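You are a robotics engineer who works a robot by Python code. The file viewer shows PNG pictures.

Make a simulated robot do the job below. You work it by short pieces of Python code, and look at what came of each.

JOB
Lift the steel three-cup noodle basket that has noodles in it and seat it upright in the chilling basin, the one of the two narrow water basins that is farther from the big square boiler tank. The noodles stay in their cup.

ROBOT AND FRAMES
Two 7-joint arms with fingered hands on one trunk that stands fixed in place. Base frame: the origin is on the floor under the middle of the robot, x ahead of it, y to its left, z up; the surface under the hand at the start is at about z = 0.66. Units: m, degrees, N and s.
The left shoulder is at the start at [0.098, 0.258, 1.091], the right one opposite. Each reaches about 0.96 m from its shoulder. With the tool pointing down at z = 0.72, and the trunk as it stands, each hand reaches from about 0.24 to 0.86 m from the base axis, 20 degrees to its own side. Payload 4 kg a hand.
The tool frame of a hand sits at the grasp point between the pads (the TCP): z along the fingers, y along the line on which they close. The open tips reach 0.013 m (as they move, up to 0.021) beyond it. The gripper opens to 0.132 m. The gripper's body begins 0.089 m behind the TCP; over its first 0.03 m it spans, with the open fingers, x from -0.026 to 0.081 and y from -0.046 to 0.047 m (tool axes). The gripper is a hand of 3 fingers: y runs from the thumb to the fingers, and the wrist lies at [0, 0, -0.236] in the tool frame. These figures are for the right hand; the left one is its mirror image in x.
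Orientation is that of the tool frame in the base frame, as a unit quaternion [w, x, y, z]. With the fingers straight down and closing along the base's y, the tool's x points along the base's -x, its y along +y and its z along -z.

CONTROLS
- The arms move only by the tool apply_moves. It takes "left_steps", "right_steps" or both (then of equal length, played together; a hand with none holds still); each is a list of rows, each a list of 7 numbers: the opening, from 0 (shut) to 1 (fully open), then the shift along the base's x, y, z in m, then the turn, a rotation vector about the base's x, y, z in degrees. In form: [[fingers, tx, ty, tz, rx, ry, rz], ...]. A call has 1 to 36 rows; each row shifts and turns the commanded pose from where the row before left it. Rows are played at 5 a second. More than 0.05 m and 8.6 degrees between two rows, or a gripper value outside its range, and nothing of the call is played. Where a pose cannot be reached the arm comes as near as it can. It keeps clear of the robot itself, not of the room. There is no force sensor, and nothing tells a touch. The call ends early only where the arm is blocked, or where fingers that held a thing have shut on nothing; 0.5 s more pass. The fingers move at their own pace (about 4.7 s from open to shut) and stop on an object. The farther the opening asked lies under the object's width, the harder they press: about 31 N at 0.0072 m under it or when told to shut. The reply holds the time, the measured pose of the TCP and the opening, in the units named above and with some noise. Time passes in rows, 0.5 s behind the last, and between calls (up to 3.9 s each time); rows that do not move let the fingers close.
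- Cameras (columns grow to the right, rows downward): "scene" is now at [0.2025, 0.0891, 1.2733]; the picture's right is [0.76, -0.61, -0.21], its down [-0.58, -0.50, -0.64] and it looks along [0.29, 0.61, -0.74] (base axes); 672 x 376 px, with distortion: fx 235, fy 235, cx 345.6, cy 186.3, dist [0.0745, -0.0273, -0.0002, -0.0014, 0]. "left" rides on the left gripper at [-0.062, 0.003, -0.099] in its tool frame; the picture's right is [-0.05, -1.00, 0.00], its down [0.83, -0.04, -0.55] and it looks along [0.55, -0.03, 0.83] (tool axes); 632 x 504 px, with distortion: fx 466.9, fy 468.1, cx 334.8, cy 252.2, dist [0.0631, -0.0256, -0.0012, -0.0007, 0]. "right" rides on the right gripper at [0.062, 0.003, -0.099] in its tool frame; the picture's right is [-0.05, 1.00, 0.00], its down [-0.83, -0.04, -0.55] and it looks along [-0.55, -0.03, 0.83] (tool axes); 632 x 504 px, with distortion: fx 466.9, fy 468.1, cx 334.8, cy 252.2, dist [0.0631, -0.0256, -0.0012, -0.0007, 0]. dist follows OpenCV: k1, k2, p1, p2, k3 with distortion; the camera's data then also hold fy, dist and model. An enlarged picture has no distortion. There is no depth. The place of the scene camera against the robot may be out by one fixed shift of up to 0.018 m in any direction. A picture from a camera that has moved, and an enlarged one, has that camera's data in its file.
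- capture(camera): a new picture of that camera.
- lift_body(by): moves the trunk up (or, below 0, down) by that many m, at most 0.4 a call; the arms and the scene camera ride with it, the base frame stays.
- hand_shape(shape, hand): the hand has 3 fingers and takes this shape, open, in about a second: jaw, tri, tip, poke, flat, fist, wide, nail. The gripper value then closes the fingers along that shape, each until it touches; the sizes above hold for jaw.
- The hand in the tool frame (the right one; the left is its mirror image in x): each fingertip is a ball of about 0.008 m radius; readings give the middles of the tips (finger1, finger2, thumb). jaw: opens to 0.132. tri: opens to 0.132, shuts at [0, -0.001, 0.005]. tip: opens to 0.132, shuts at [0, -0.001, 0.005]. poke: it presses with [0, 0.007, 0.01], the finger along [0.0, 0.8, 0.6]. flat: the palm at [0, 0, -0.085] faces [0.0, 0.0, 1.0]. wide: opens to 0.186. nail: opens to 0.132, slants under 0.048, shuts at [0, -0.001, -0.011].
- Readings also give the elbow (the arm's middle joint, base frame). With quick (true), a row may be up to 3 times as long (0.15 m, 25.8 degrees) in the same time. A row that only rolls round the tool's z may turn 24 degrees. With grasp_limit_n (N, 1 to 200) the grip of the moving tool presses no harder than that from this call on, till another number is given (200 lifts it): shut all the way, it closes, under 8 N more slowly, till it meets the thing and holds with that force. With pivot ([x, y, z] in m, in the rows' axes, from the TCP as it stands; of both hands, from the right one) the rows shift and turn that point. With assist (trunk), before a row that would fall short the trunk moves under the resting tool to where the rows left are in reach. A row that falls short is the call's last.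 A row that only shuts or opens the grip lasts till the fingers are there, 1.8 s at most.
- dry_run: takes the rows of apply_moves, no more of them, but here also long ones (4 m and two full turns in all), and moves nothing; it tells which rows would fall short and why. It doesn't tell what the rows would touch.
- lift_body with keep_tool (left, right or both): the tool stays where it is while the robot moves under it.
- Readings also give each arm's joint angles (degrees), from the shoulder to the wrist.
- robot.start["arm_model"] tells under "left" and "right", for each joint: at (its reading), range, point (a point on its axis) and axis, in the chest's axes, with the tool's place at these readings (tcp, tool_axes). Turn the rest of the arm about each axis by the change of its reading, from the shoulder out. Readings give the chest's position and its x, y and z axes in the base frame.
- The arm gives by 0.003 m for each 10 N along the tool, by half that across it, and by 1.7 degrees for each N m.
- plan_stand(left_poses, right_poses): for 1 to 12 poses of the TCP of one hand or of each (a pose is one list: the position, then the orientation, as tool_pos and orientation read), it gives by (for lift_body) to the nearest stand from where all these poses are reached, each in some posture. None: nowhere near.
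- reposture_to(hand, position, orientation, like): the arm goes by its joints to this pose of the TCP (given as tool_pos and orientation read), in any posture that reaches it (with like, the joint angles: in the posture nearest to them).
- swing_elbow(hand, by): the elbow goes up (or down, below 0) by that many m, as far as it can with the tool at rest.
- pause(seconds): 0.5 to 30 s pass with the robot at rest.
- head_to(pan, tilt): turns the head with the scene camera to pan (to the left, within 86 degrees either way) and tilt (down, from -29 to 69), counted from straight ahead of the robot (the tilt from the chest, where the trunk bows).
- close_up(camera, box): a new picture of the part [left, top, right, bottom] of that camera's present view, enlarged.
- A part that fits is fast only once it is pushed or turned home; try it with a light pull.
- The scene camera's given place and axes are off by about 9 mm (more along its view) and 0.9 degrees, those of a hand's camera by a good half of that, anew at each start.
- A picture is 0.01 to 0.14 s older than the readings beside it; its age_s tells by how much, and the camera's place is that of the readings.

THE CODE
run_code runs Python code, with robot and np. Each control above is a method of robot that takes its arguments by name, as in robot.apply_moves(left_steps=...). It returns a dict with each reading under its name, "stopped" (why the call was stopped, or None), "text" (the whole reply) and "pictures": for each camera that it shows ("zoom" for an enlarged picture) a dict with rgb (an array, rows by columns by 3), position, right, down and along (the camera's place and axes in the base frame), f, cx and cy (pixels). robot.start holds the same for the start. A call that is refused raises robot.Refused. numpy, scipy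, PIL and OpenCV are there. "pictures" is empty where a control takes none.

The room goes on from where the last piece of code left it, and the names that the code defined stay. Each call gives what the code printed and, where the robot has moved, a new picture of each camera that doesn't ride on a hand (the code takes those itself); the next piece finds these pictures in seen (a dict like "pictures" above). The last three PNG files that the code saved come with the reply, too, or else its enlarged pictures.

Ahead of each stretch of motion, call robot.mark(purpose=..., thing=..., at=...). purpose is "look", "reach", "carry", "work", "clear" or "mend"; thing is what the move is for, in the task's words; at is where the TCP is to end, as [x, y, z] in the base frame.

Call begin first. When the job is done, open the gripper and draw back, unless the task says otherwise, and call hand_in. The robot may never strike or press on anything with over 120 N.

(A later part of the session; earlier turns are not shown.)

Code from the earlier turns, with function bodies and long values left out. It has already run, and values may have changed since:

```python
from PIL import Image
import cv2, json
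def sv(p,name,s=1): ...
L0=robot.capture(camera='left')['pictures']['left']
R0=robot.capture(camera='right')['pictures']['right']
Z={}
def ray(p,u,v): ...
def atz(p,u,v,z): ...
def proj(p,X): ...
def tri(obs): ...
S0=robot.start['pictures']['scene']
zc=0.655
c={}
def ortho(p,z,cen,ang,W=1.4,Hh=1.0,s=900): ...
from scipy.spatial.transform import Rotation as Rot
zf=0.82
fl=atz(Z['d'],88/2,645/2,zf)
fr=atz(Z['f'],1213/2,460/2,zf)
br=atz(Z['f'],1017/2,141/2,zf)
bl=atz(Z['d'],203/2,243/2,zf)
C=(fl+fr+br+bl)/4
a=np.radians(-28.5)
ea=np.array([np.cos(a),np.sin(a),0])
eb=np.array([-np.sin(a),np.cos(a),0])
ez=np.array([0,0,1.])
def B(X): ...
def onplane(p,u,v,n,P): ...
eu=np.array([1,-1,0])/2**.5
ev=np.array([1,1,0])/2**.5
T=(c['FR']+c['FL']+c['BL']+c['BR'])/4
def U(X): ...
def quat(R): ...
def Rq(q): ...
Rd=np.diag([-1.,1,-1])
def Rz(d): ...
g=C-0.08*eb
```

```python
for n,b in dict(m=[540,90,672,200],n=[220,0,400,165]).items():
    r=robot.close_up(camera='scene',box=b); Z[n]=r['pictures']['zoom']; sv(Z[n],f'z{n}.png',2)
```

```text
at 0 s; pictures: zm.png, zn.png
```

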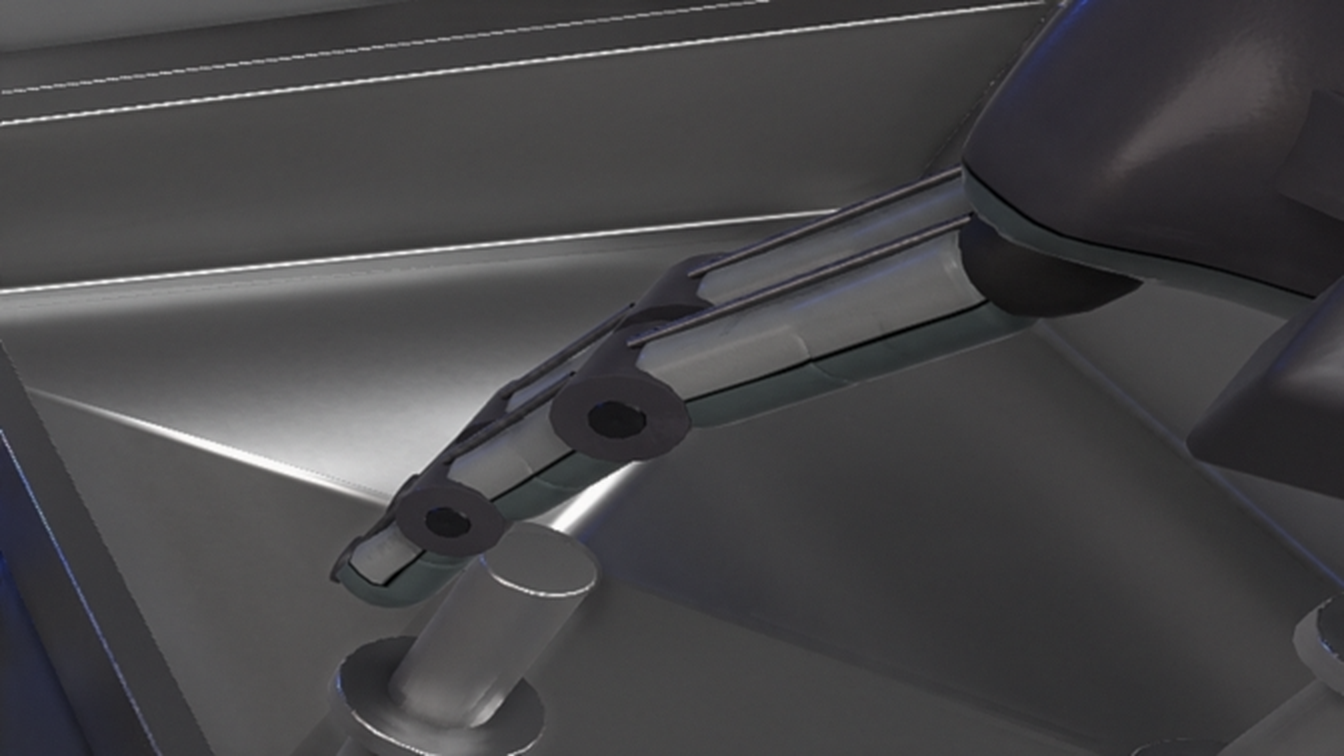

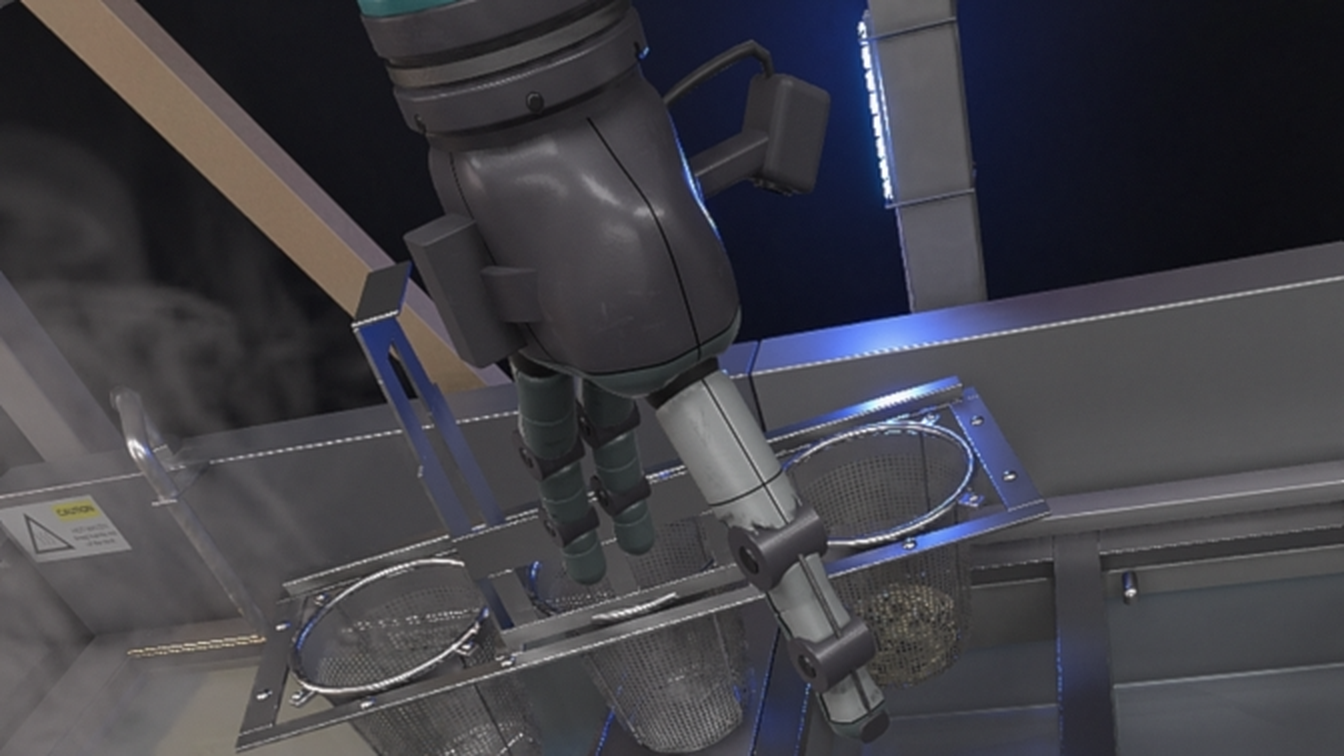

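```python
st=robot.start
Rr=Rq(st['right_orientation']);pr=np.array(st['right_tool_pos'])
for n,(u,v,x) in dict(mcp=(1060,250,0.012),pip=(617,418,0.023),dip=(448,521,0.022),tip=(385,572,0.012)).items():
    X=onplane(Z['m'],u/2,v/2,Rr[:,0],pr+x*Rr[:,0]);print(n,Rr.T@(X-pr))
Rl=Rq(st['left_orientation']);pl0=np.array(st['left_tool_pos'])
tips=np.array(st['left_fingertips'])@Rl.T+pl0
print(proj(Z['j'],tips)*2, 'seen (515,160),(388,233),(1085,615)')
def rows_between(p0,R0_,p1,R1,g,n=None,ds=0.045,da=8):
    rv=Rot.from_matrix(R1@R0_.T).as_rotvec(degrees=True);d=np.array(p1)-np.array(p0)
    if n is None:n=int(max(1,np.ceil(np.linalg.norm(d)/ds),np.ceil(np.linalg.norm(rv)/da)))
    return [[float(g),*map(float,d/n),*map(float,rv/n)] for _ in range(n)]
def Rh(yaw,tilt): return Rz(yaw)@Rot.from_euler('x',tilt,degrees=True).as_matrix()@Rd
print(Rh(-28.5,10)[:,2])
g=C-0.065*eb;g[2]=0.89
for tilt in (0,12):
  for yaw,sg in ((45,1),(-135,-1)):
    P=T+sg*0.065*eu
    W=[(pl0,Rl),(g+[0,0,0.12],Rh(-28.5,tilt)),(g,Rh(-28.5,tilt)),(g+[0,0,0.07],Rh(-28.5,tilt)),(np.array([P[0],P[1],0.96]),Rh(yaw,tilt)),(np.array([P[0],P[1],0.725]),Rh(yaw,tilt))]
    rows=sum([rows_between(*W[i],*W[i+1],0.5,n=1) for i in range(len(W)-1)],[])
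    print(tilt,yaw,robot.dry_run(left_steps=rows)['text'])
```

```text
mcp [ 0.012   0.0167 -0.0916]
pip [ 0.023   0.0465 -0.0505]
dip [ 0.022   0.0582 -0.017 ]
tip [0.012  0.0631 0.0089]
[[ 562.5609  132.1369]
 [ 442.1493  207.4109]
 [1103.8529  547.316 ]] seen (515,160),(388,233),(1085,615)
[ 0.0829  0.1526 -0.9848]
0 45 every row is in reach
left fingertips at the last pose, as now bent (base frame): [[0.725, 0.42, 0.72], [0.708, 0.403, 0.72], [0.822, 0.306, 0.721]]
0 -135 left hand would fall short: row 4, 5 (row 4: joint 7 at its end (1 is at the shoulder); short by 0.26 m and 69.0 degrees; another posture of the arm reaches the last pose; with assist the robot looks for a place from which the rows are in reach)
left fingertips at the last pose, as now bent (base frame): [[0.721, 0.39, 0.72], [0.738, 0.407, 0.72], [0.624, 0.504, 0.721]]
12 45 left hand would fall short: row 5 (row 5: joint 5 at its end (1 is at the shoulder); short by 0.022 m and 0.0 degrees; another posture of the arm reaches the last pose; with assist the robot looks for a place from which the rows are in reach)
left fingertips at the last pose, as now bent (base frame): [[0.726, 0.419, 0.736], [0.709, 0.402, 0.736], [0.821, 0.308, 0.706]]
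12 -135 left hand would fall short: row 4, 5 (row 4: joint 7 at its end (1 is at the shoulder); short by 0.238 m and 62.0 degrees; another posture of the arm reaches the last pose; with assist the robot looks for a place from which the rows are in reach)
left fingertips at the last pose, as now bent (base frame): [[0.721, 0.391, 0.736], [0.738, 0.408, 0.736], [0.626, 0.502, 0.706]]
at 0 s; pictures: scene
```

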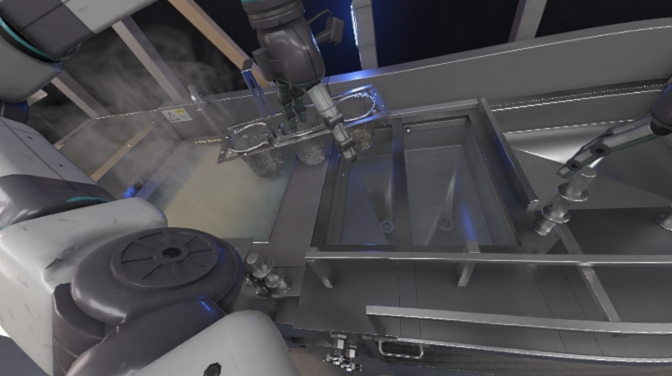

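```python
cur={'p':pl0.copy(),'R':Rd.copy()}
def ease(n):
    t=np.linspace(0,1,n+1);return 0.5*t+0.5*(t*t*(3-2*t))
def plan(p1,R1,g,n,p0=None,R0_=None):
    p0=cur['p'] if p0 is None else p0;R0_=cur['R'] if R0_ is None else R0_
    rv=Rot.from_matrix(R1@R0_.T).as_rotvec(degrees=True);d=np.array(p1)-p0
    return [[float(g),*map(float,d*s),*map(float,rv*s)] for s in np.diff(ease(n))]
def play(rows,**kw):
    global last
    last=robot.apply_moves(left_steps=rows,**kw)
    for r in rows:
        cur['p']=cur['p']+np.array(r[1:4]);cur['R']=Rot.from_rotvec(r[4:7],degrees=True).as_matrix()@cur['R']
    print(last['text']);print('cmd',cur['p'],np.array(quat(cur['R'])))
    return last
def Pb(a,b,z):
    X=C+a*ea+b*eb;X[2]=z;return X
W1=Pb(0.07,-0.20,1.06)
robot.mark(purpose='reach',thing='the noodle basket, by its handle',at=[float(x) for x in Pb(0,-0.065,0.88)])
play(plan(W1,Rh(-28.5,12),0.6,9))
L1=robot.capture(camera='left')['pictures']['left'];sv(L1,'l1.png',2)
r=robot.close_up(camera='scene',box=[255,90,367,153]); Z['p']=r['pictures']['zoom']; sv(Z['p'],'zp.png',2)
```

```text
clock: 2.9
left_tool_pos: [0.4288, 0.6226, 1.0599]
left_orientation: [0.025, 0.244, 0.964, 0.102]
left_grip_width: 0.0775
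left_shape: jaw
left_fingertips: [[-0.0124, 0.0474, 0.0051], [0.0118, 0.0465, 0.0046], [0.0, -0.0475, 0.0036]]
left_joint angles: [56.9, 113.1, -26.3, 95.1, -80.9, 98.1, -125.9]
left_elbow: [0.0375, 0.5772, 1.1976]
right_tool_pos: [0.5633, 0.0566, 0.9728]
right_orientation: [-0.001, 0.001, 1.0, -0.001]
right_grip_width: 0.132
right_shape: jaw
right_fingertips: [[0.0124, 0.0744, 0.0051], [-0.0123, 0.0734, 0.0052], [0.0001, -0.0752, 0.004]]
right_joint angles: [97.1, 7.8, -64.0, 96.7, 83.9, -115.4, -4.4]
right_elbow: [0.4339, -0.2763, 1.0543]
left joints allow a turn about the tool's z of: [40.0, -310.0]
trunk travel left (down, up): [-0.137, 0.324]
chest position: [0.0637, 0.0026, 1.1002]
chest axes: [[0.9631, -0.0006, -0.2691], [0.0, 1.0, -0.0024], [0.2691, 0.0023, 0.9631]]
head pan, tilt: [52.2, 39.0]
cmd [0.431  0.6235 1.06  ] [0.0257 0.2448 0.9639 0.1013]
at 3 s; pictures: scene, l1.png, zp.png
```

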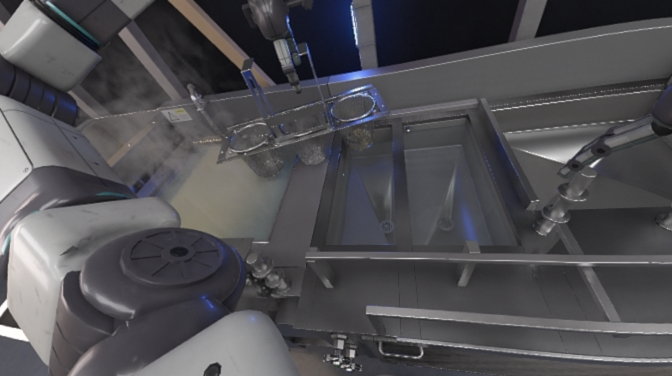

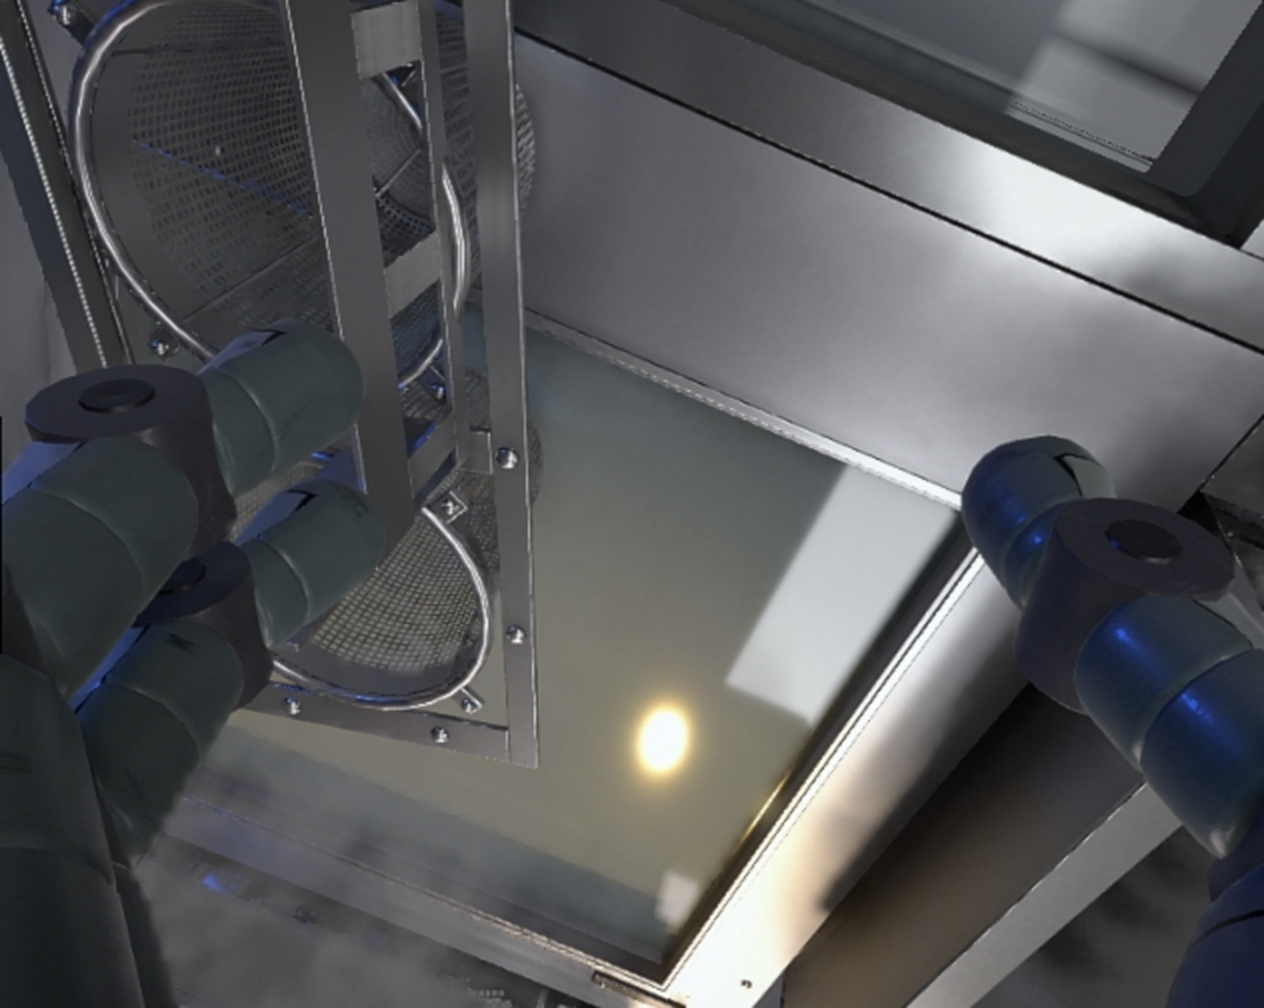

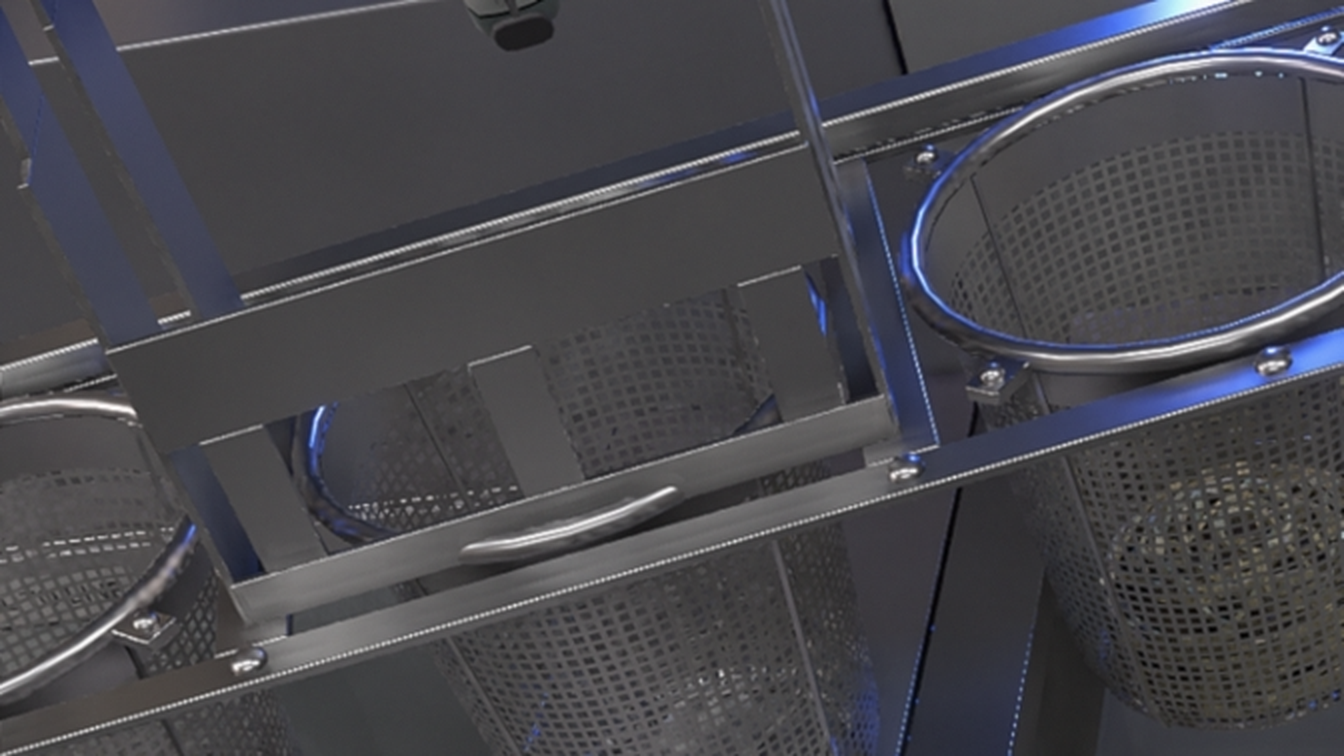

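```python
S1=seen['scene']
r=robot.close_up(camera='scene',box=[230,30,360,110]); Z['q']=r['pictures']['zoom']; sv(Z['q'],'zq.png',2)
r=robot.close_up(camera='left',box=[20,0,290,215]); Z['l1a']=r['pictures']['zoom']; sv(Z['l1a'],'zl1a.png',2)
r=robot.close_up(camera='left',box=[90,170,330,400]); Z['l1b']=r['pictures']['zoom']; sv(Z['l1b'],'zl1b.png',2)
```

```text
at 3 s; pictures: zq.png, zl1a.png, zl1b.png
```

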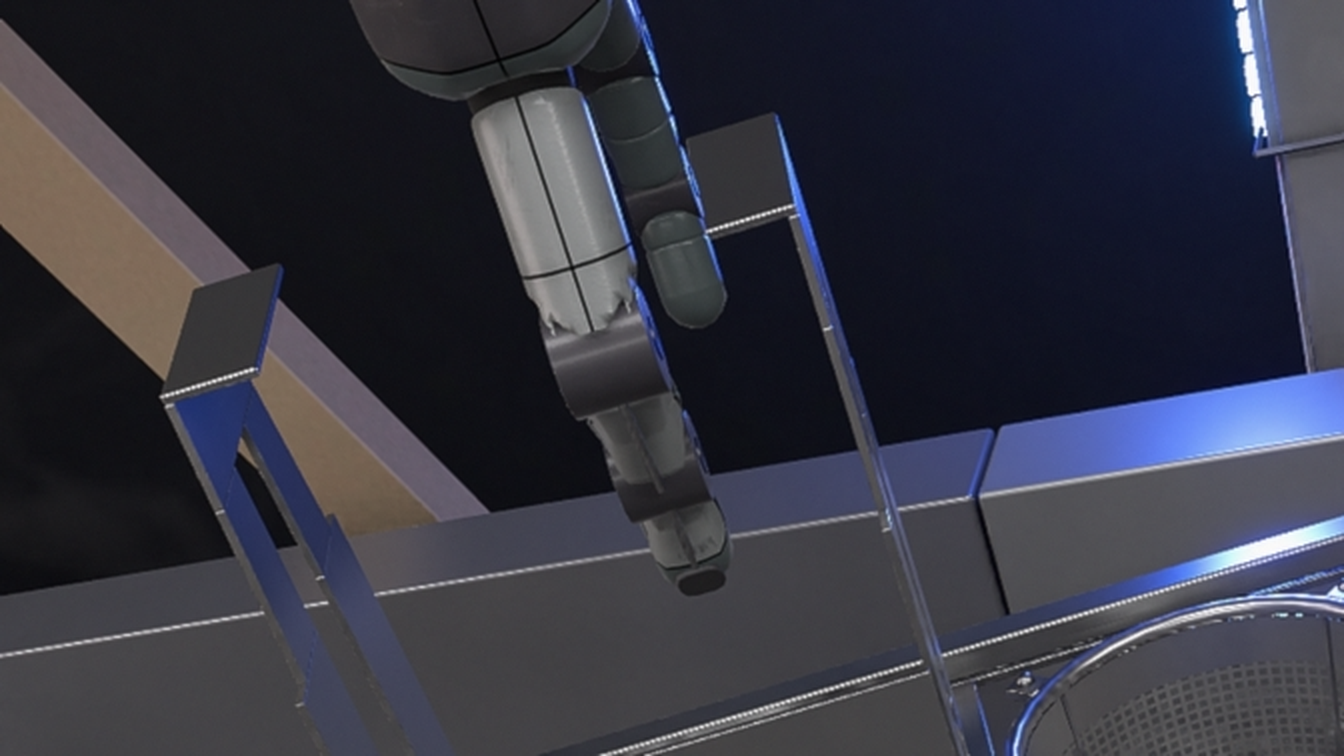

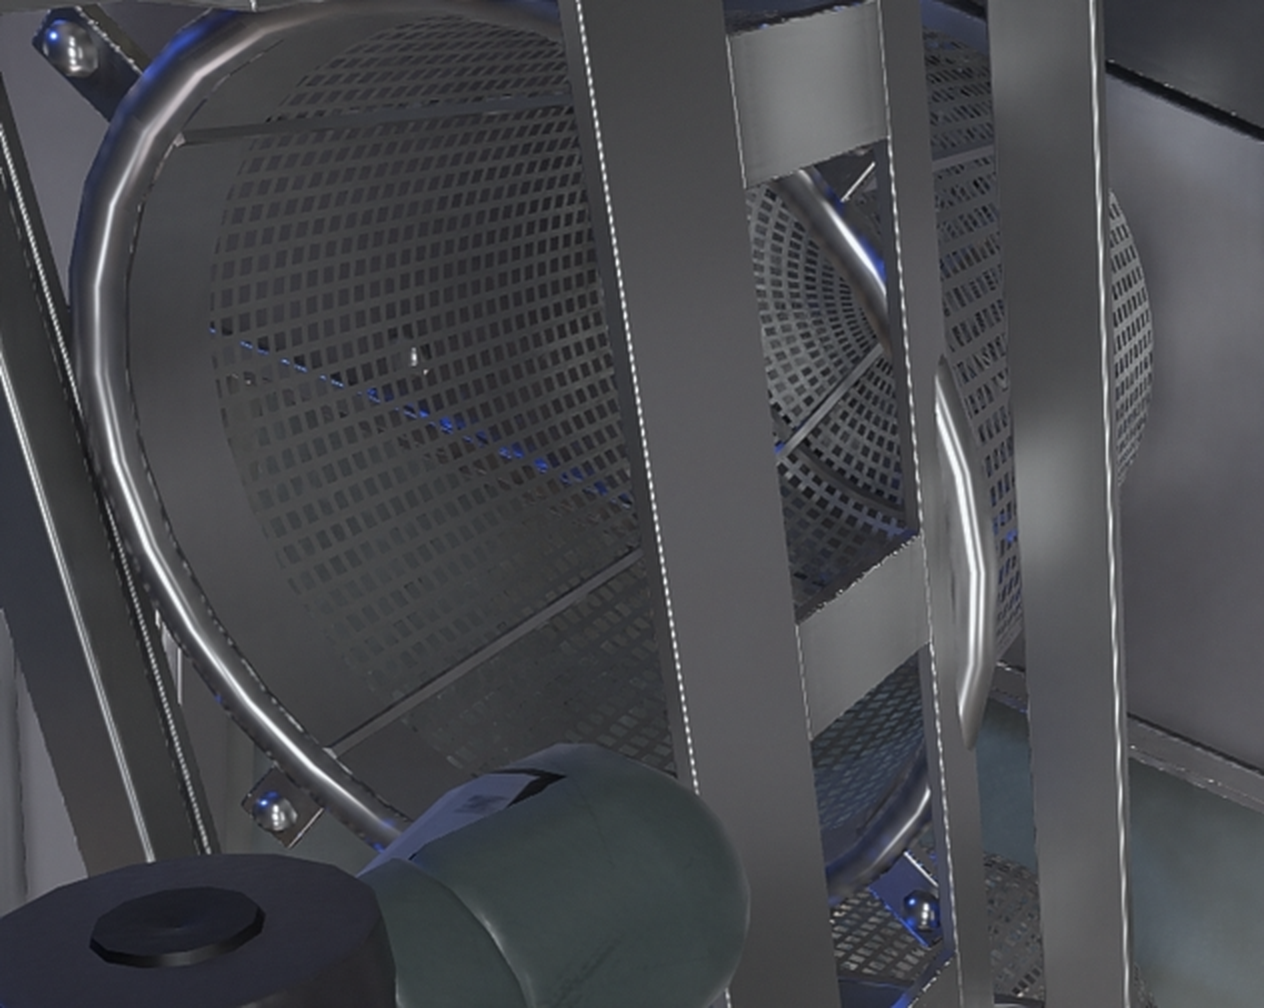

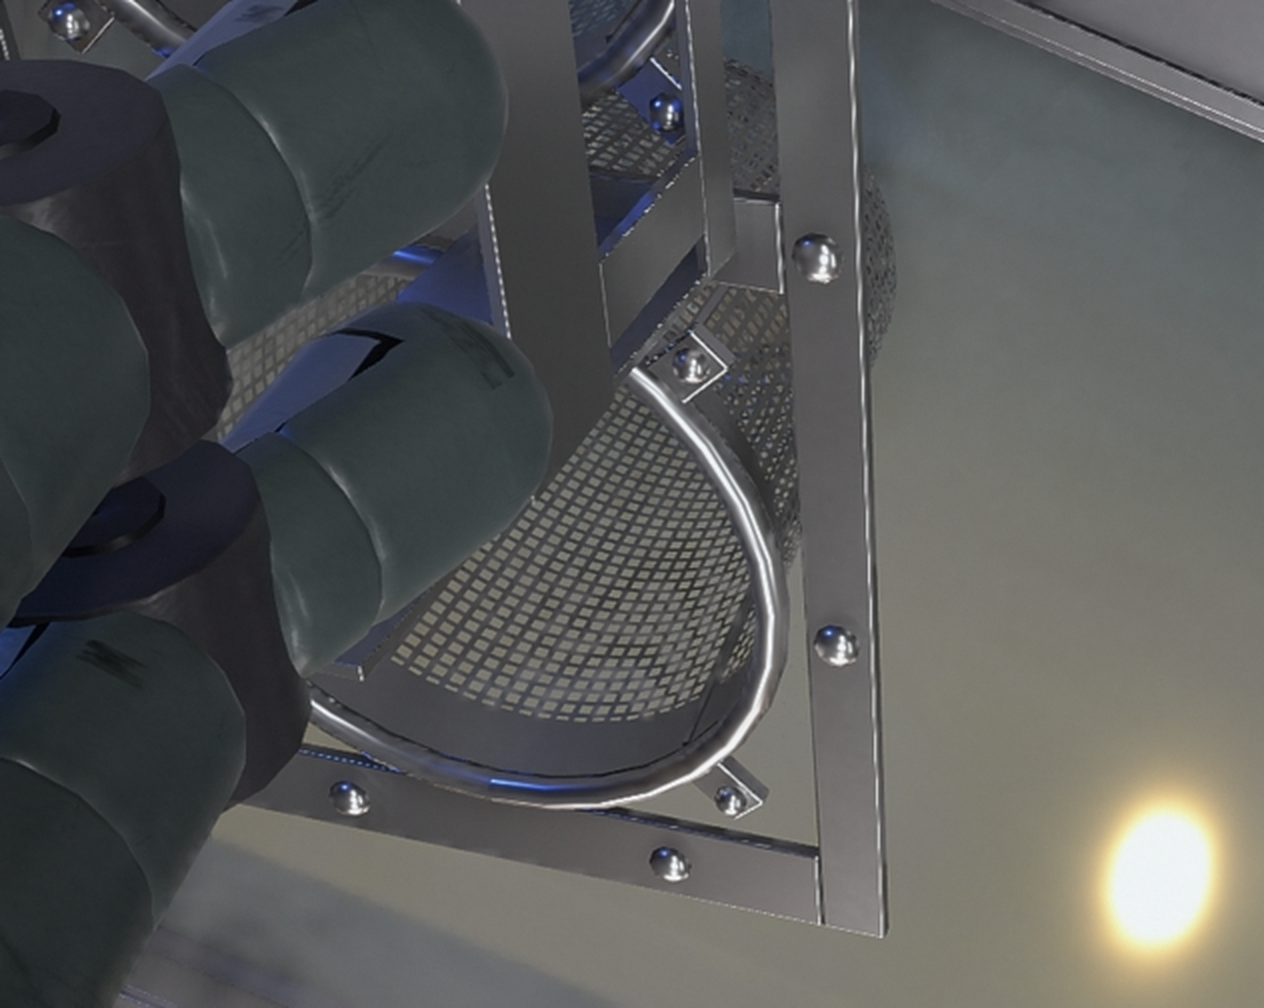

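```python
st1=last
r=robot.close_up(camera='right',box=[340,20,632,340]); Z['r1']=r['pictures']['zoom']; sv(Z['r1'],'zr1.png',2)
r=robot.close_up(camera='scene',box=[500,155,630,240]); Z['s']=r['pictures']['zoom']; sv(Z['s'],'zs.png',2)
r=robot.close_up(camera='scene',box=[225,225,345,300]); Z['t']=r['pictures']['zoom']; sv(Z['t'],'zt.png',2)
def tipsW(s,h='left'): return np.array(s[h+'_fingertips'])@Rq(s[h+'_orientation']).T+np.array(s[h+'_tool_pos'])
print(proj(L1,tipsW(st1))*2);print(proj(Z['q'],tipsW(st1))*2)
```

```text
[[ 274.1153  361.4745]
 [ 313.9014  530.5391]
 [1037.6273  490.727 ]]
[[727.1561 289.7105]
 [635.3397 317.8052]
 [724.2558 533.3712]]
at 3 s; pictures: zr1.png, zs.png, zt.png
```

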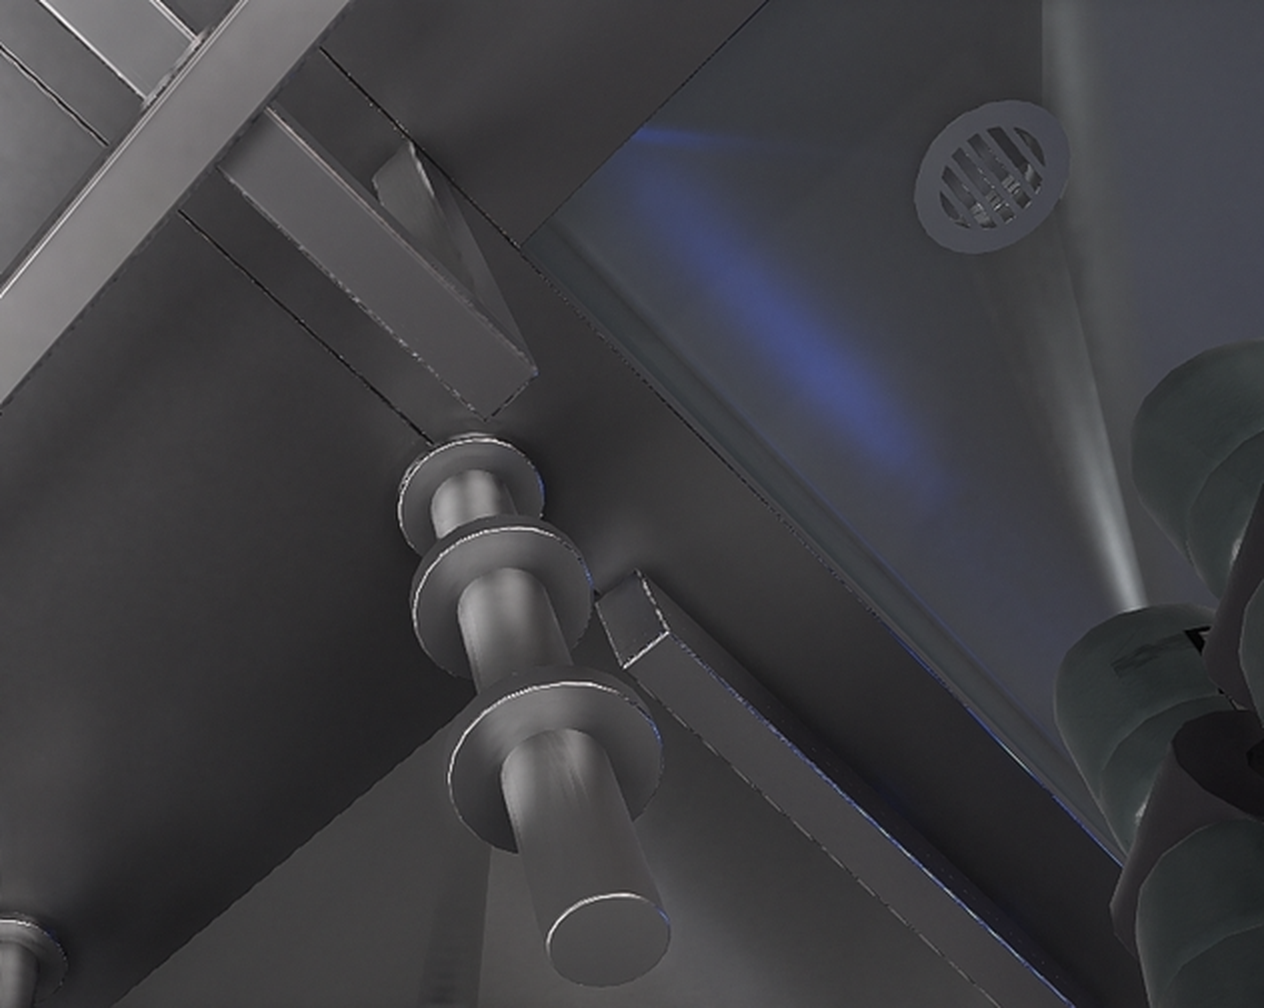

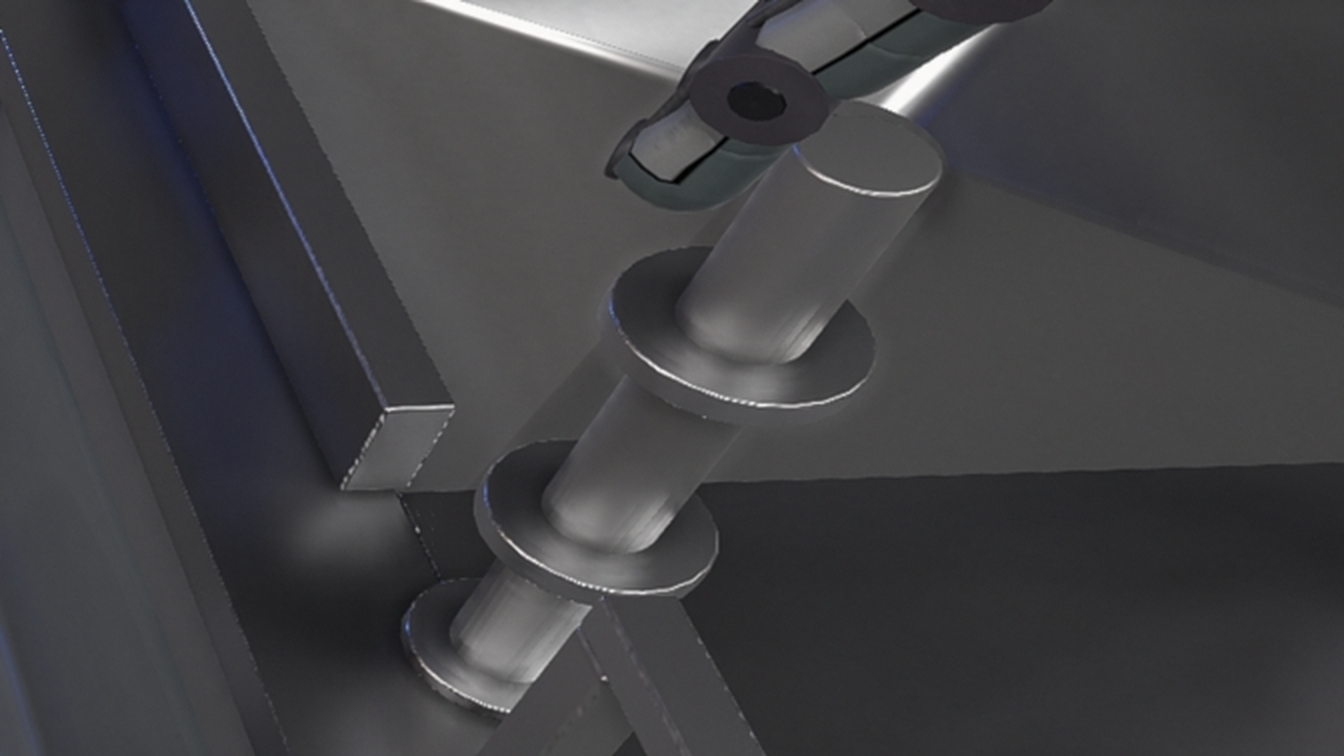

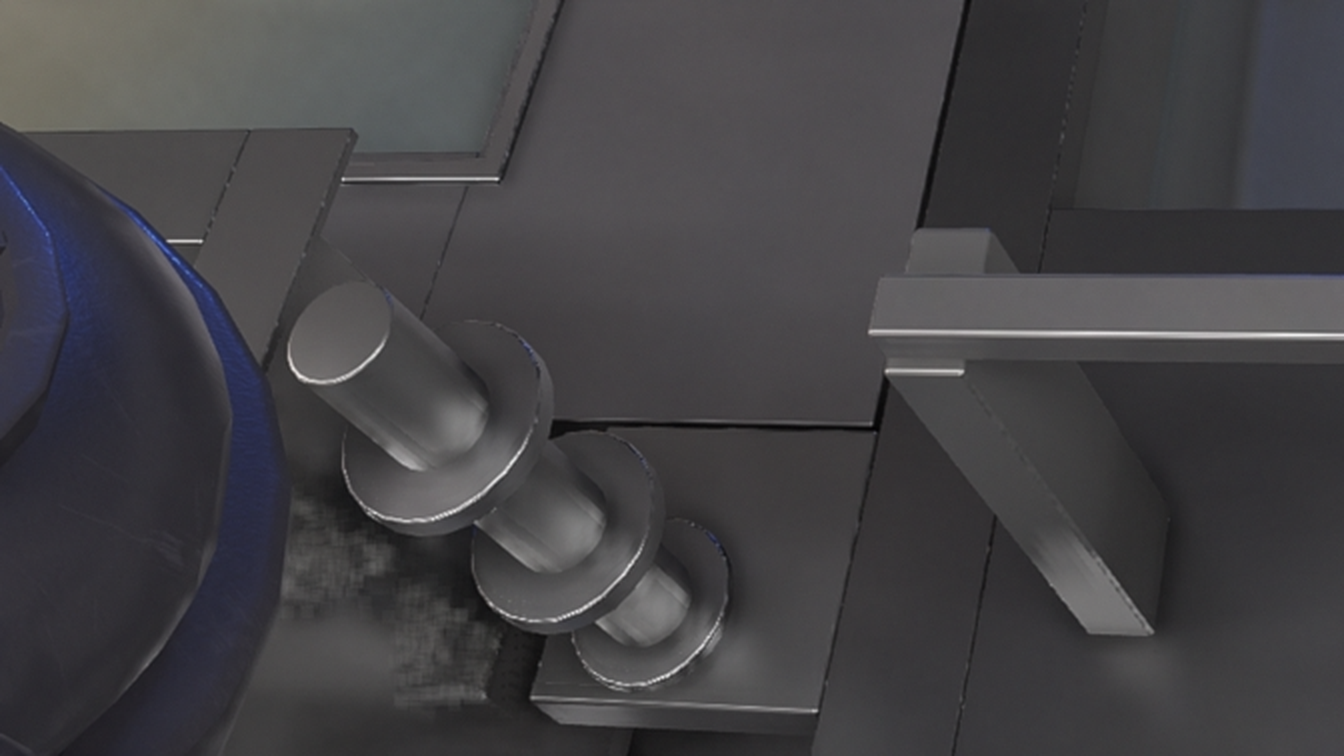

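```python
from scipy.optimize import least_squares
Z.update(L0=L0,L1=L1,R0=R0,S0=S0,S1=S1)
def camof(k): return 'left' if k[0] in 'lL' else ('right' if k[0] in 'rR' else 'scene')
SC={'L0':1.5,'R0':1.5}
def corr(p,x):
    M=np.stack([p['right'],p['down'],p['along']],1);q=dict(p)
    q['position']=np.array(p['position'])+M@x[:3];M2=M@Rot.from_rotvec(x[3:6]).as_matrix()
    q['right'],q['down'],q['along']=M2.T;return q
def px(k,u,v): s=SC.get(k,2);return (u+.5)/s-.5,(v+.5)/s-.5
OB={
'rv_ef':[('d',160,507),('l1b',670,863)],'rv_eb':[('d',209,331),('l1b',349,798)],'rv_f1':[('d',425,527),('l1b',836,646)],
'rv_f2':[('d',782,422),('l1b',816,258),('p',248,661)],'tab1':[('d',245,512),('l1b',730,800)],'tab2':[('d',678,385),('l1b',691,366)],
'FLc':[('d',88,643),('l1b',884,936)],'p2l':[('p',470,366),('l1a',811,738)],'p2r':[('p',530,347),('l1a',800,625)],
'p3l':[('p',738,286),('l1a',746,190)],'p3r':[('p',801,267),('l1a',727,37)],'p1l':[('p',200,445),('l1b',611,347)],'p1r':[('p',262,426),('l1b',602,264)],
'panTL':[('p',106,353),('l1b',533,498)],'step':[('q',300,705),('l1b',361,677)],
'b1FL':[('h',345,416),('L0',378,140),('L1',1240,246),('t',1051,209)],
'boil':[('t',499,180),('L0',209,291)],'tapL':[('t',339,332),('L0',377,469)],'bc':[('t',873,424),('L0',406,247)],'bk':[('t',817,711),('L0',474,310)],
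'railend':[('t',870,332),('L0',527,356)],
'bFR':[('g',851,507),('r1',521,247)],'drain':[('g',176,311),('r1',992,177)],'tapR':[('s',867,148),('r1',608,940)],
'pt1':[('s',386,409),('r1',668,633)],'pt2':[('s',454,407),('r1',625,667)],'pt3':[('s',341,488),('r1',638,571)],
'br1':[('s',603,599),('r1',538,372)],'br2':[('s',681,598),('r1',487,418)]}
KN=[('j',515,158,tipsW(st)[0]),('j',388,235,tipsW(st)[1]),('j',1088,610,tipsW(st)[2]),('q',691,292,tipsW(st1)[0]),('q',690,548,tipsW(st1)[2]),
('L1',300,383,tipsW(st1)[0]),('L1',332,530,tipsW(st1)[1]),('L1',1027,500,tipsW(st1)[2]),('s',688,165,tipsW(st1,'right')[0])]
SAMEZ=[['rv_ef','rv_eb','rv_f1','rv_f2'],['p2l','p2r','p3l','p3r','p1l','p1r'],['b1FL','bFR','pt3']]
def solve():
    global CX,PT
    names=list(OB);ci={'scene':0,'left':6,'right':12}
    x0=np.concatenate([np.zeros(18)]+[tri([(Z[k],*px(k,u,v)) for k,u,v in OB[n]])[0] for n in names])
    def res(x,show=False):
        P={n:x[18+3*i:21+3*i] for i,n in enumerate(names)};out=[];cc={}
        def e(k,u,v,X):
            if k not in cc: cc[k]=corr(Z[k],x[ci[camof(k)]:][:6])
            q=cc[k];return (proj(q,X)[0]-px(k,u,v))/q['f']*((X-q['position'])@q['along'])
        for n in names:
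            es=[e(k,u,v,P[n]) for k,u,v in OB[n]];out+=[w/0.0006 for w in es]
            if show:print(n,P[n],'B',B(P[n]),'U',U(P[n]),np.round([1e3*np.linalg.norm(w) for w in es],1))
        for k,u,v,X in KN:
            out.append(e(k,u,v,X)/0.0012)
            if show:print(k,out[-1]*1.2)
        for gz in SAMEZ:
            zz=np.array([P[n][2] for n in gz]);out.append((zz-zz.mean())/0.0008)
        out.append(x[:18]/np.array([.009]*3+[.01]*3+([.003]*3+[.006]*3)*2))
        return np.concatenate(out)
    s=least_squares(res,x0,loss='soft_l1');res(s.x,True)
    CX={k:s.x[i:i+6] for k,i in ci.items()};PT={n:s.x[18+3*i:21+3*i] for i,n in enumerate(names)};print(CX)
solve()
def K(k): return corr(Z[k],CX[camof(k)])
def AZ(k,u,v,z): return atz(K(k),*px(k,u,v),z)
def OP(k,u,v,n,P): return onplane(K(k),*px(k,u,v),n,P)
```

```text
rv_ef [0.2056 0.9333 0.8213] B [-0.2759 -0.0352  0.8213] U [-0.7402  0.0053  0.8213] [0.1 0.2]
rv_eb [0.2486 1.0126 0.8214] B [-0.276   0.055   0.8214] U [-0.7658  0.0918  0.8214] [0.1 0. ]
rv_f1 [0.2588 0.8489 0.8215] B [-0.1888 -0.0841  0.8215] U [-0.6428 -0.0168  0.8215] [0.2 0.3]
rv_f2 [0.3509 0.7987 0.8216] B [-0.084  -0.0842  0.8216] U [-0.5422  0.0129  0.8216] [0.4 0.2 0.2]
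tab1 [0.2234 0.9013 0.8239] B [-0.245  -0.0549  0.8239] U [-0.7049 -0.0048  0.8239] [0.1 0.1]
tab2 [0.3379 0.8377 0.8247] B [-0.114  -0.0561  0.8247] U [-0.579   0.0313  0.8247] [0.1 0.1]
FLc [0.1687 0.8879 0.8215] B [-0.2866 -0.0928  0.8215] U [-0.7341 -0.0529  0.8215] [0.1 0.1]
p2l [0.4349 0.7717 0.8789] B [ 0.0027 -0.0679  0.8789] U [-0.4637  0.0531  0.8789] [0.2 0.1]
p2r [0.4496 0.7633 0.8792] B [ 0.0197 -0.0682  0.8792] U [-0.4474  0.0576  0.8792] [0.1 0.1]
p3l [0.5    0.7361 0.8791] B [ 0.077  -0.0681  0.8791] U [-0.3925  0.074   0.8791] [0.1 0.1]
p3r [0.5154 0.7278 0.8791] B [ 0.0944 -0.068   0.8791] U [-0.3758  0.079   0.8791] [0.1 0.1]
p1l [0.369  0.8078 0.8789] B [-0.0724 -0.0676  0.8789] U [-0.5358  0.0321  0.8789] [0.1 0.1]
p1r [0.3842 0.7993 0.8791] B [-0.055  -0.0678  0.8791] U [-0.5191  0.0368  0.8791] [0.1 0. ]
panTL [0.3599 0.8137 0.9104] B [-0.0833 -0.0667  0.9104] U [-0.5465  0.0298  0.9104] [0.2 0.3]
step [0.3619 0.8185 0.9558] B [-0.0837 -0.0616  0.9558] U [-0.5484  0.0346  0.9558] [0.4 0.4]
b1FL [0.27   0.4823 0.6603] B [-0.0041 -0.4008  0.6603] U [-0.3757 -0.268   0.6603] [0.4 0.7 0.2 0.7]
boil [0.1498 0.6166 0.6615] B [-0.1738 -0.3402  0.6615] U [-0.5556 -0.2581  0.6615] [0.1 0.1]
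tapL [0.1249 0.4652 0.8304] B [-0.1234 -0.4851  0.8304] U [-0.4662 -0.3828  0.8304] [0.4 0.4]
bc [0.1956 0.4648 0.6631] B [-0.0611 -0.4518  0.6631] U [-0.4159 -0.3331  0.6631] [0.3 0.3]
bk [0.1437 0.4131 0.6593] B [-0.082  -0.5219  0.6593] U [-0.416  -0.4063  0.6593] [0.4 0.3]
railend [0.2106 0.3805 0.8314] B [-0.0078 -0.5187  0.8314] U [-0.3457 -0.3821  0.8314] [0.5 0.4]
bFR [0.6214 0.1297 0.6603] B [ 0.4729 -0.5431  0.6603] U [ 0.1221 -0.2689  0.6603] [0.1 0.2]
drain [0.6543 0.3371 0.4886] B [ 0.4029 -0.3451  0.4886] U [-0.0013 -0.099   0.4886] [0.2 0.2]
tapR [0.6967 0.1191 0.8601] B [ 0.5442 -0.5165  0.8601] U [ 0.1829 -0.2232  0.8601] [1.1 0.7]
pt1 [0.7247 0.1726 0.6972] B [ 0.5432 -0.4561  0.6972] U [ 0.1648 -0.1656  0.6972] [0.1 0.1]
pt2 [0.7343 0.1605 0.6995] B [ 0.5574 -0.4621  0.6995] U [ 0.1801 -0.1673  0.6995] [0.2 0.2]
pt3 [0.7236 0.1722 0.6602] B [ 0.5424 -0.4569  0.6602] U [ 0.1643 -0.1666  0.6602] [0.2 0.2]
br1 [0.5998 0.1071 0.8129] B [ 0.4647 -0.5732  0.8129] U [ 0.1228 -0.3002  0.8129] [0. 0.]
br2 [0.6068 0.0975 0.8159] B [ 0.4755 -0.5783  0.8159] U [ 0.1346 -0.302   0.8159] [0.2 0.2]
j [0.2241 0.1375]
j [0.2406 0.3929]
j [-0.8509 -1.2185]
q [1.0272 0.6073]
q [-0.0533 -0.6985]
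L1 [-0.5402 -0.4773]
L1 [0.0087 1.3783]
L1 [0.1615 0.1659]
s [0.6496 0.2113]
{'scene': array([ 0.002 , -0.0066,  0.0205,  0.0074,  0.0038,  0.001 ]), 'left': array([-0.0004, -0.0015, -0.0048, -0.0014, -0.0014,  0.0011]), 'right': array([-0.0035,  0.0029, -0.0043, -0.0007, -0.0015,  0.0001])}
at 3 s; pictures: none, as the robot has not moved
```

```python
zc=0.6603;zf=0.821
fl=AZ('d',88,643,zf);fr=AZ('f',1213,460,zf);br=AZ('f',1017,141,zf)
d=fr-fl;e=br-fr;print(np.linalg.norm(d),np.degrees(np.arctan2(d[1],d[0])),np.linalg.norm(e),np.degrees(np.arctan2(e[1],e[0])))
C=(fl+br)/2;yaw0=np.degrees(np.arctan2(d[1],d[0]));a=np.radians(yaw0);ea=np.array([np.cos(a),np.sin(a),0]);eb=np.array([-np.sin(a),np.cos(a),0])
print('C',C)
c=dict(FR=AZ('g',851,507,zc),FL=AZ('h',1262,414,zc),BL=AZ('i',242,381,zc),BR=AZ('i',908,303,zc))
T=sum(c.values())/4;print('T',T)
for a_,b_ in(('FL','FR'),('BL','BR'),('FL','BL'),('FR','BR')):
    d=c[b_]-c[a_];print(a_,b_,np.linalg.norm(d),np.degrees(np.arctan2(d[1],d[0])))
for k in c:print(k,U(c[k]))
for n in ('p1l','p1r','p2l','p2r','p3l','p3r','panTL','step','rv_f1','rv_f2','rv_ef','rv_eb','tab1','tab2'):print(n,B(PT[n]))
for n in ('tapR','pt1','pt3','br1','br2','railend','drain'):print(n,U(PT[n]))
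print('bracket',U(AZ('g',363,460,0.814)),U(AZ('g',453,460,0.814)),'rail',U(AZ('g',600,577,0.831)))
print('ledge',U(AZ('i',890,252,zc)), 'ledge top',U(OP('i',890,203,ev,AZ('i',890,252,zc))))
print('wall top',U(OP('f',700,62,ev,T+0.345*ev)))
print('back wall: band',U(OP('i',880,350,ev,c['BR'])),'water',U(OP('i',880,412,ev,c['BR'])),'floor',U(OP('i',848,617,ev,c['BR'])),'spout root',U(OP('i',304,428,ev,c['BR'])))
zs=OP('i',304,428,ev,c['BR'])[2];print('spout',U(AZ('i',308,470,zs)))
bp=B(PT['p2l'])[1]
for n,(k,u,v) in dict(panTR=('p',805,147),panBR=('p',838,257),barTL=('p',232,585),barTR=('p',885,396)).items():print(n,B(OP(k,u,v,eb,C+bp*eb)))
aL=B(PT['panTL'])[0]
for n,(k,u,v) in dict(capFL=('e',436,210),capBL=('e',478,75),stepF=('e',606,593),stepB=('e',646,355),slotF=('e',620,505),slotB=('e',632,435),upFtop=('e',443,222)).items():print(n,B(OP(k,u,v,ea,C+aL*ea)))
zt=OP('e',436,210,ea,C+aL*ea)[2]
for z in (zt,zt-0.005,zt+0.005):
  print(z)
  for n,(k,u,v) in dict(LFL=('q',161,397),LFR=('q',256,370),LBR=('q',281,264),LBL=('q',194,289),RFR=('q',794,206),RBR=('q',776,113),RBL=('q',688,139)).items():print(n,B(AZ(k,u,v,z)))
for n,(k,u,v) in dict(r1L=('d',222,420),r1F=('d',500,490),r1B=('d',500,168),r2L=('p',292,470),r2F=('p',580,540),r3R=('f',1029,330),r3F=('f',800,535),r3B=('f',760,230)).items():print(n,B(AZ(k,u,v,0.827)))
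```

```text
0.5961147673349318 -28.78283457216899 0.20329089812011086 61.41633111387418
C [0.4785 0.8347 0.821 ]
T [0.7318 0.4151 0.6603]
FL FR 0.2485066626928112 -45.08125668963425
BL BR 0.24804923069965204 -45.07086550081016
FL BL 0.5595630802182802 44.88622488682278
FR BR 0.5596079938935347 44.93306234844087
FR [ 0.1238 -0.28    0.6603]
FL [-0.1247 -0.2796  0.6603]
BL [-0.1236  0.2799  0.6603]
BR [0.1245 0.2796 0.6603]
p1l [-0.083  -0.0763  0.8789]
p1r [-0.0656 -0.0764  0.8791]
p2l [-0.0079 -0.0762  0.8789]
p2r [ 0.0091 -0.0765  0.8792]
p3l [ 0.0664 -0.0761  0.8791]
p3r [ 0.0838 -0.0759  0.8791]
panTL [-0.0939 -0.0755  0.9104]
step [-0.0944 -0.0703  0.9558]
rv_f1 [-0.1994 -0.0933  0.8215]
rv_f2 [-0.0945 -0.093   0.8216]
rv_ef [-0.2867 -0.045   0.8213]
rv_eb [-0.2872  0.0453  0.8214]
tab1 [-0.2557 -0.0645  0.8239]
tab2 [-0.1247 -0.065   0.8247]
tapR [ 0.1845 -0.2342  0.8601]
pt1 [ 0.1665 -0.1765  0.6972]
pt3 [ 0.1659 -0.1776  0.6602]
br1 [ 0.1244 -0.3112  0.8129]
br2 [ 0.1362 -0.313   0.8159]
railend [-0.3441 -0.3931  0.8314]
drain [ 0.0004 -0.1099  0.4886]
bracket [-0.0307 -0.3471  0.814 ] [-0.0137 -0.3473  0.814 ] rail [ 0.001  -0.3811  0.831 ]
ledge [0.1253 0.3148 0.6603] ledge top [0.1221 0.3148 0.6821]
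wall top [-0.3225  0.345   0.8415]
back wall: band [0.1175 0.2796 0.6403] water [0.1216 0.2796 0.6109] floor [0.124  0.2796 0.5057] spout root [-0.0997  0.2796  0.6343]
spout [-0.1     0.2513  0.6343]
panTR [ 0.0943 -0.0762  0.911 ]
panBR [ 0.0941 -0.0762  0.8791]
barTL [-0.0935 -0.0762  0.8355]
barTR [ 0.0951 -0.0762  0.8353]
capFL [-0.0939 -0.0483  1.0425]
capBL [-0.0939  0.0391  1.0425]
stepF [-0.0939 -0.0727  0.957 ]
stepB [-0.0939  0.0663  0.9569]
slotF [-0.0939 -0.026   0.9573]
slotB [-0.0939  0.0151  0.9572]
upFtop [-0.0939 -0.0478  1.0395]
1.0424722795333348
LFL [-0.094  -0.0482  1.0425]
LFR [-0.065  -0.0496  1.0425]
LBR [-0.0653  0.0377  1.0425]
LBL [-0.0942  0.0391  1.0425]
RFR [ 0.0964 -0.0487  1.0425]
RBR [0.0967 0.038  1.0425]
RBL [0.0681 0.0387 1.0425]
1.0374722795333349
LFL [-0.0989 -0.0318  1.0375]
LFR [-0.0692 -0.0333  1.0375]
LBR [-0.0695  0.056   1.0375]
LBL [-0.0991  0.0575  1.0375]
RFR [ 0.0958 -0.0323  1.0375]
RBR [0.0961 0.0563 1.0375]
RBL [0.0669 0.0571 1.0375]
1.0474722795333347
LFL [-0.0891 -0.0646  1.0475]
LFR [-0.0608 -0.066   1.0475]
LBR [-0.0611  0.0193  1.0475]
LBL [-0.0893  0.0207  1.0475]
RFR [ 0.0969 -0.0651  1.0475]
RBR [0.0972 0.0196 1.0475]
RBL [0.0693 0.0203 1.0475]
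r1L [-0.2686 -0.018   0.827 ]
r1F [-0.1739 -0.0949  0.827 ]
r1B [-0.1913  0.0822  0.827 ]
r2L [-0.0808 -0.0117  0.827 ]
r2F [ 0.0037 -0.0897  0.827 ]
r3R [ 0.2693 -0.021   0.827 ]
r3F [ 0.1859 -0.0901  0.827 ]
r3B [0.2095 0.0815 0.827 ]
at 3 s; pictures: none, as the robot has not moved
```

```python
print('front rail end',tri([(K('L0'),*px('L0',835,325)),(K('S0'),*px('S0',734,626))]))
for tilt in (0,10,15,20,25):
    g=Pb(0,-0.074,0.85);P=T+0.074*eu
    W=[(cur['p'],cur['R']),(g+[0,0,0.1],Rh(yaw0,tilt)),(g,Rh(yaw0,tilt)),(g+[0,0,0.06],Rh(yaw0,tilt)),(np.array([P[0],P[1],0.91]),Rh(45,tilt)),(np.array([P[0],P[1],0.69]),Rh(45,tilt))]
    rows=sum([rows_between(*W[i],*W[i+1],0.5,n=1) for i in range(len(W)-1)],[])
    print(tilt,robot.dry_run(left_steps=rows)['text'].split('\n')[0])
    print('   ',robot.plan_stand(left_poses=[[*map(float,p),*quat(R)] for p,R in W[1:]])['text'],'|',robot.plan_stand(left_poses=[[*map(float,p),*quat(R)] for p,R in W[-1:]])['text'])
Rl1=Rq(st1['left_orientation']);p1=np.array(st1['left_tool_pos'])
for n,(u,v,x) in dict(dip=(117,396,-0.0225),tdip=(1143,541,-0.0115)).items():
    print(n,Rl1.T@(OP('L1',u,v,Rl1[:,0],p1+x*Rl1[:,0])-p1))
```

```text
front rail end (array([0.2363, 0.2224, 0.8295]), [0.0006347772413325418, 0.0006347772413325519])
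0 every row is in reach
    by: -0.1 | by: -0.1
10 left hand would fall short: row 5 (row 5: joint 5 at its end (1 is at the shoulder); short by 0.1 m and 0.0 degrees; the last pose is in reach with the trunk moved by -0.1 m; with assist the robot looks for a place from which the rows are in reach)
    by: -0.1 | by: -0.1
15 left hand would fall short: row 4, 5 (row 4: joint 4 at its end (1 is at the shoulder); short by 0.023 m and 3.0 degrees; the last pose is in reach with the trunk moved by -0.1 m; with assist the robot looks for a place from which the rows are in reach)
    by: None | by: -0.1
20 left hand would fall short: row 4, 5 (row 4: joint 5 at its end (1 is at the shoulder); short by 0.037 m and 5.0 degrees; the last pose is in reach with the trunk moved by -0.05 m; with assist the robot looks for a place from which the rows are in reach)
    by: None | by: None
25 left hand would fall short: row 4, 5 (row 4: joint 5 at its end (1 is at the shoulder); short by 0.05 m and 7.0 degrees; the last pose is in reach with the trunk moved by -0.1 m; with assist the robot looks for a place from which the rows are in reach)
    by: None | by: None
dip [-0.0225  0.0541 -0.0198]
tdip [-0.0115 -0.0485 -0.021 ]
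at 3 s; pictures: scene
```

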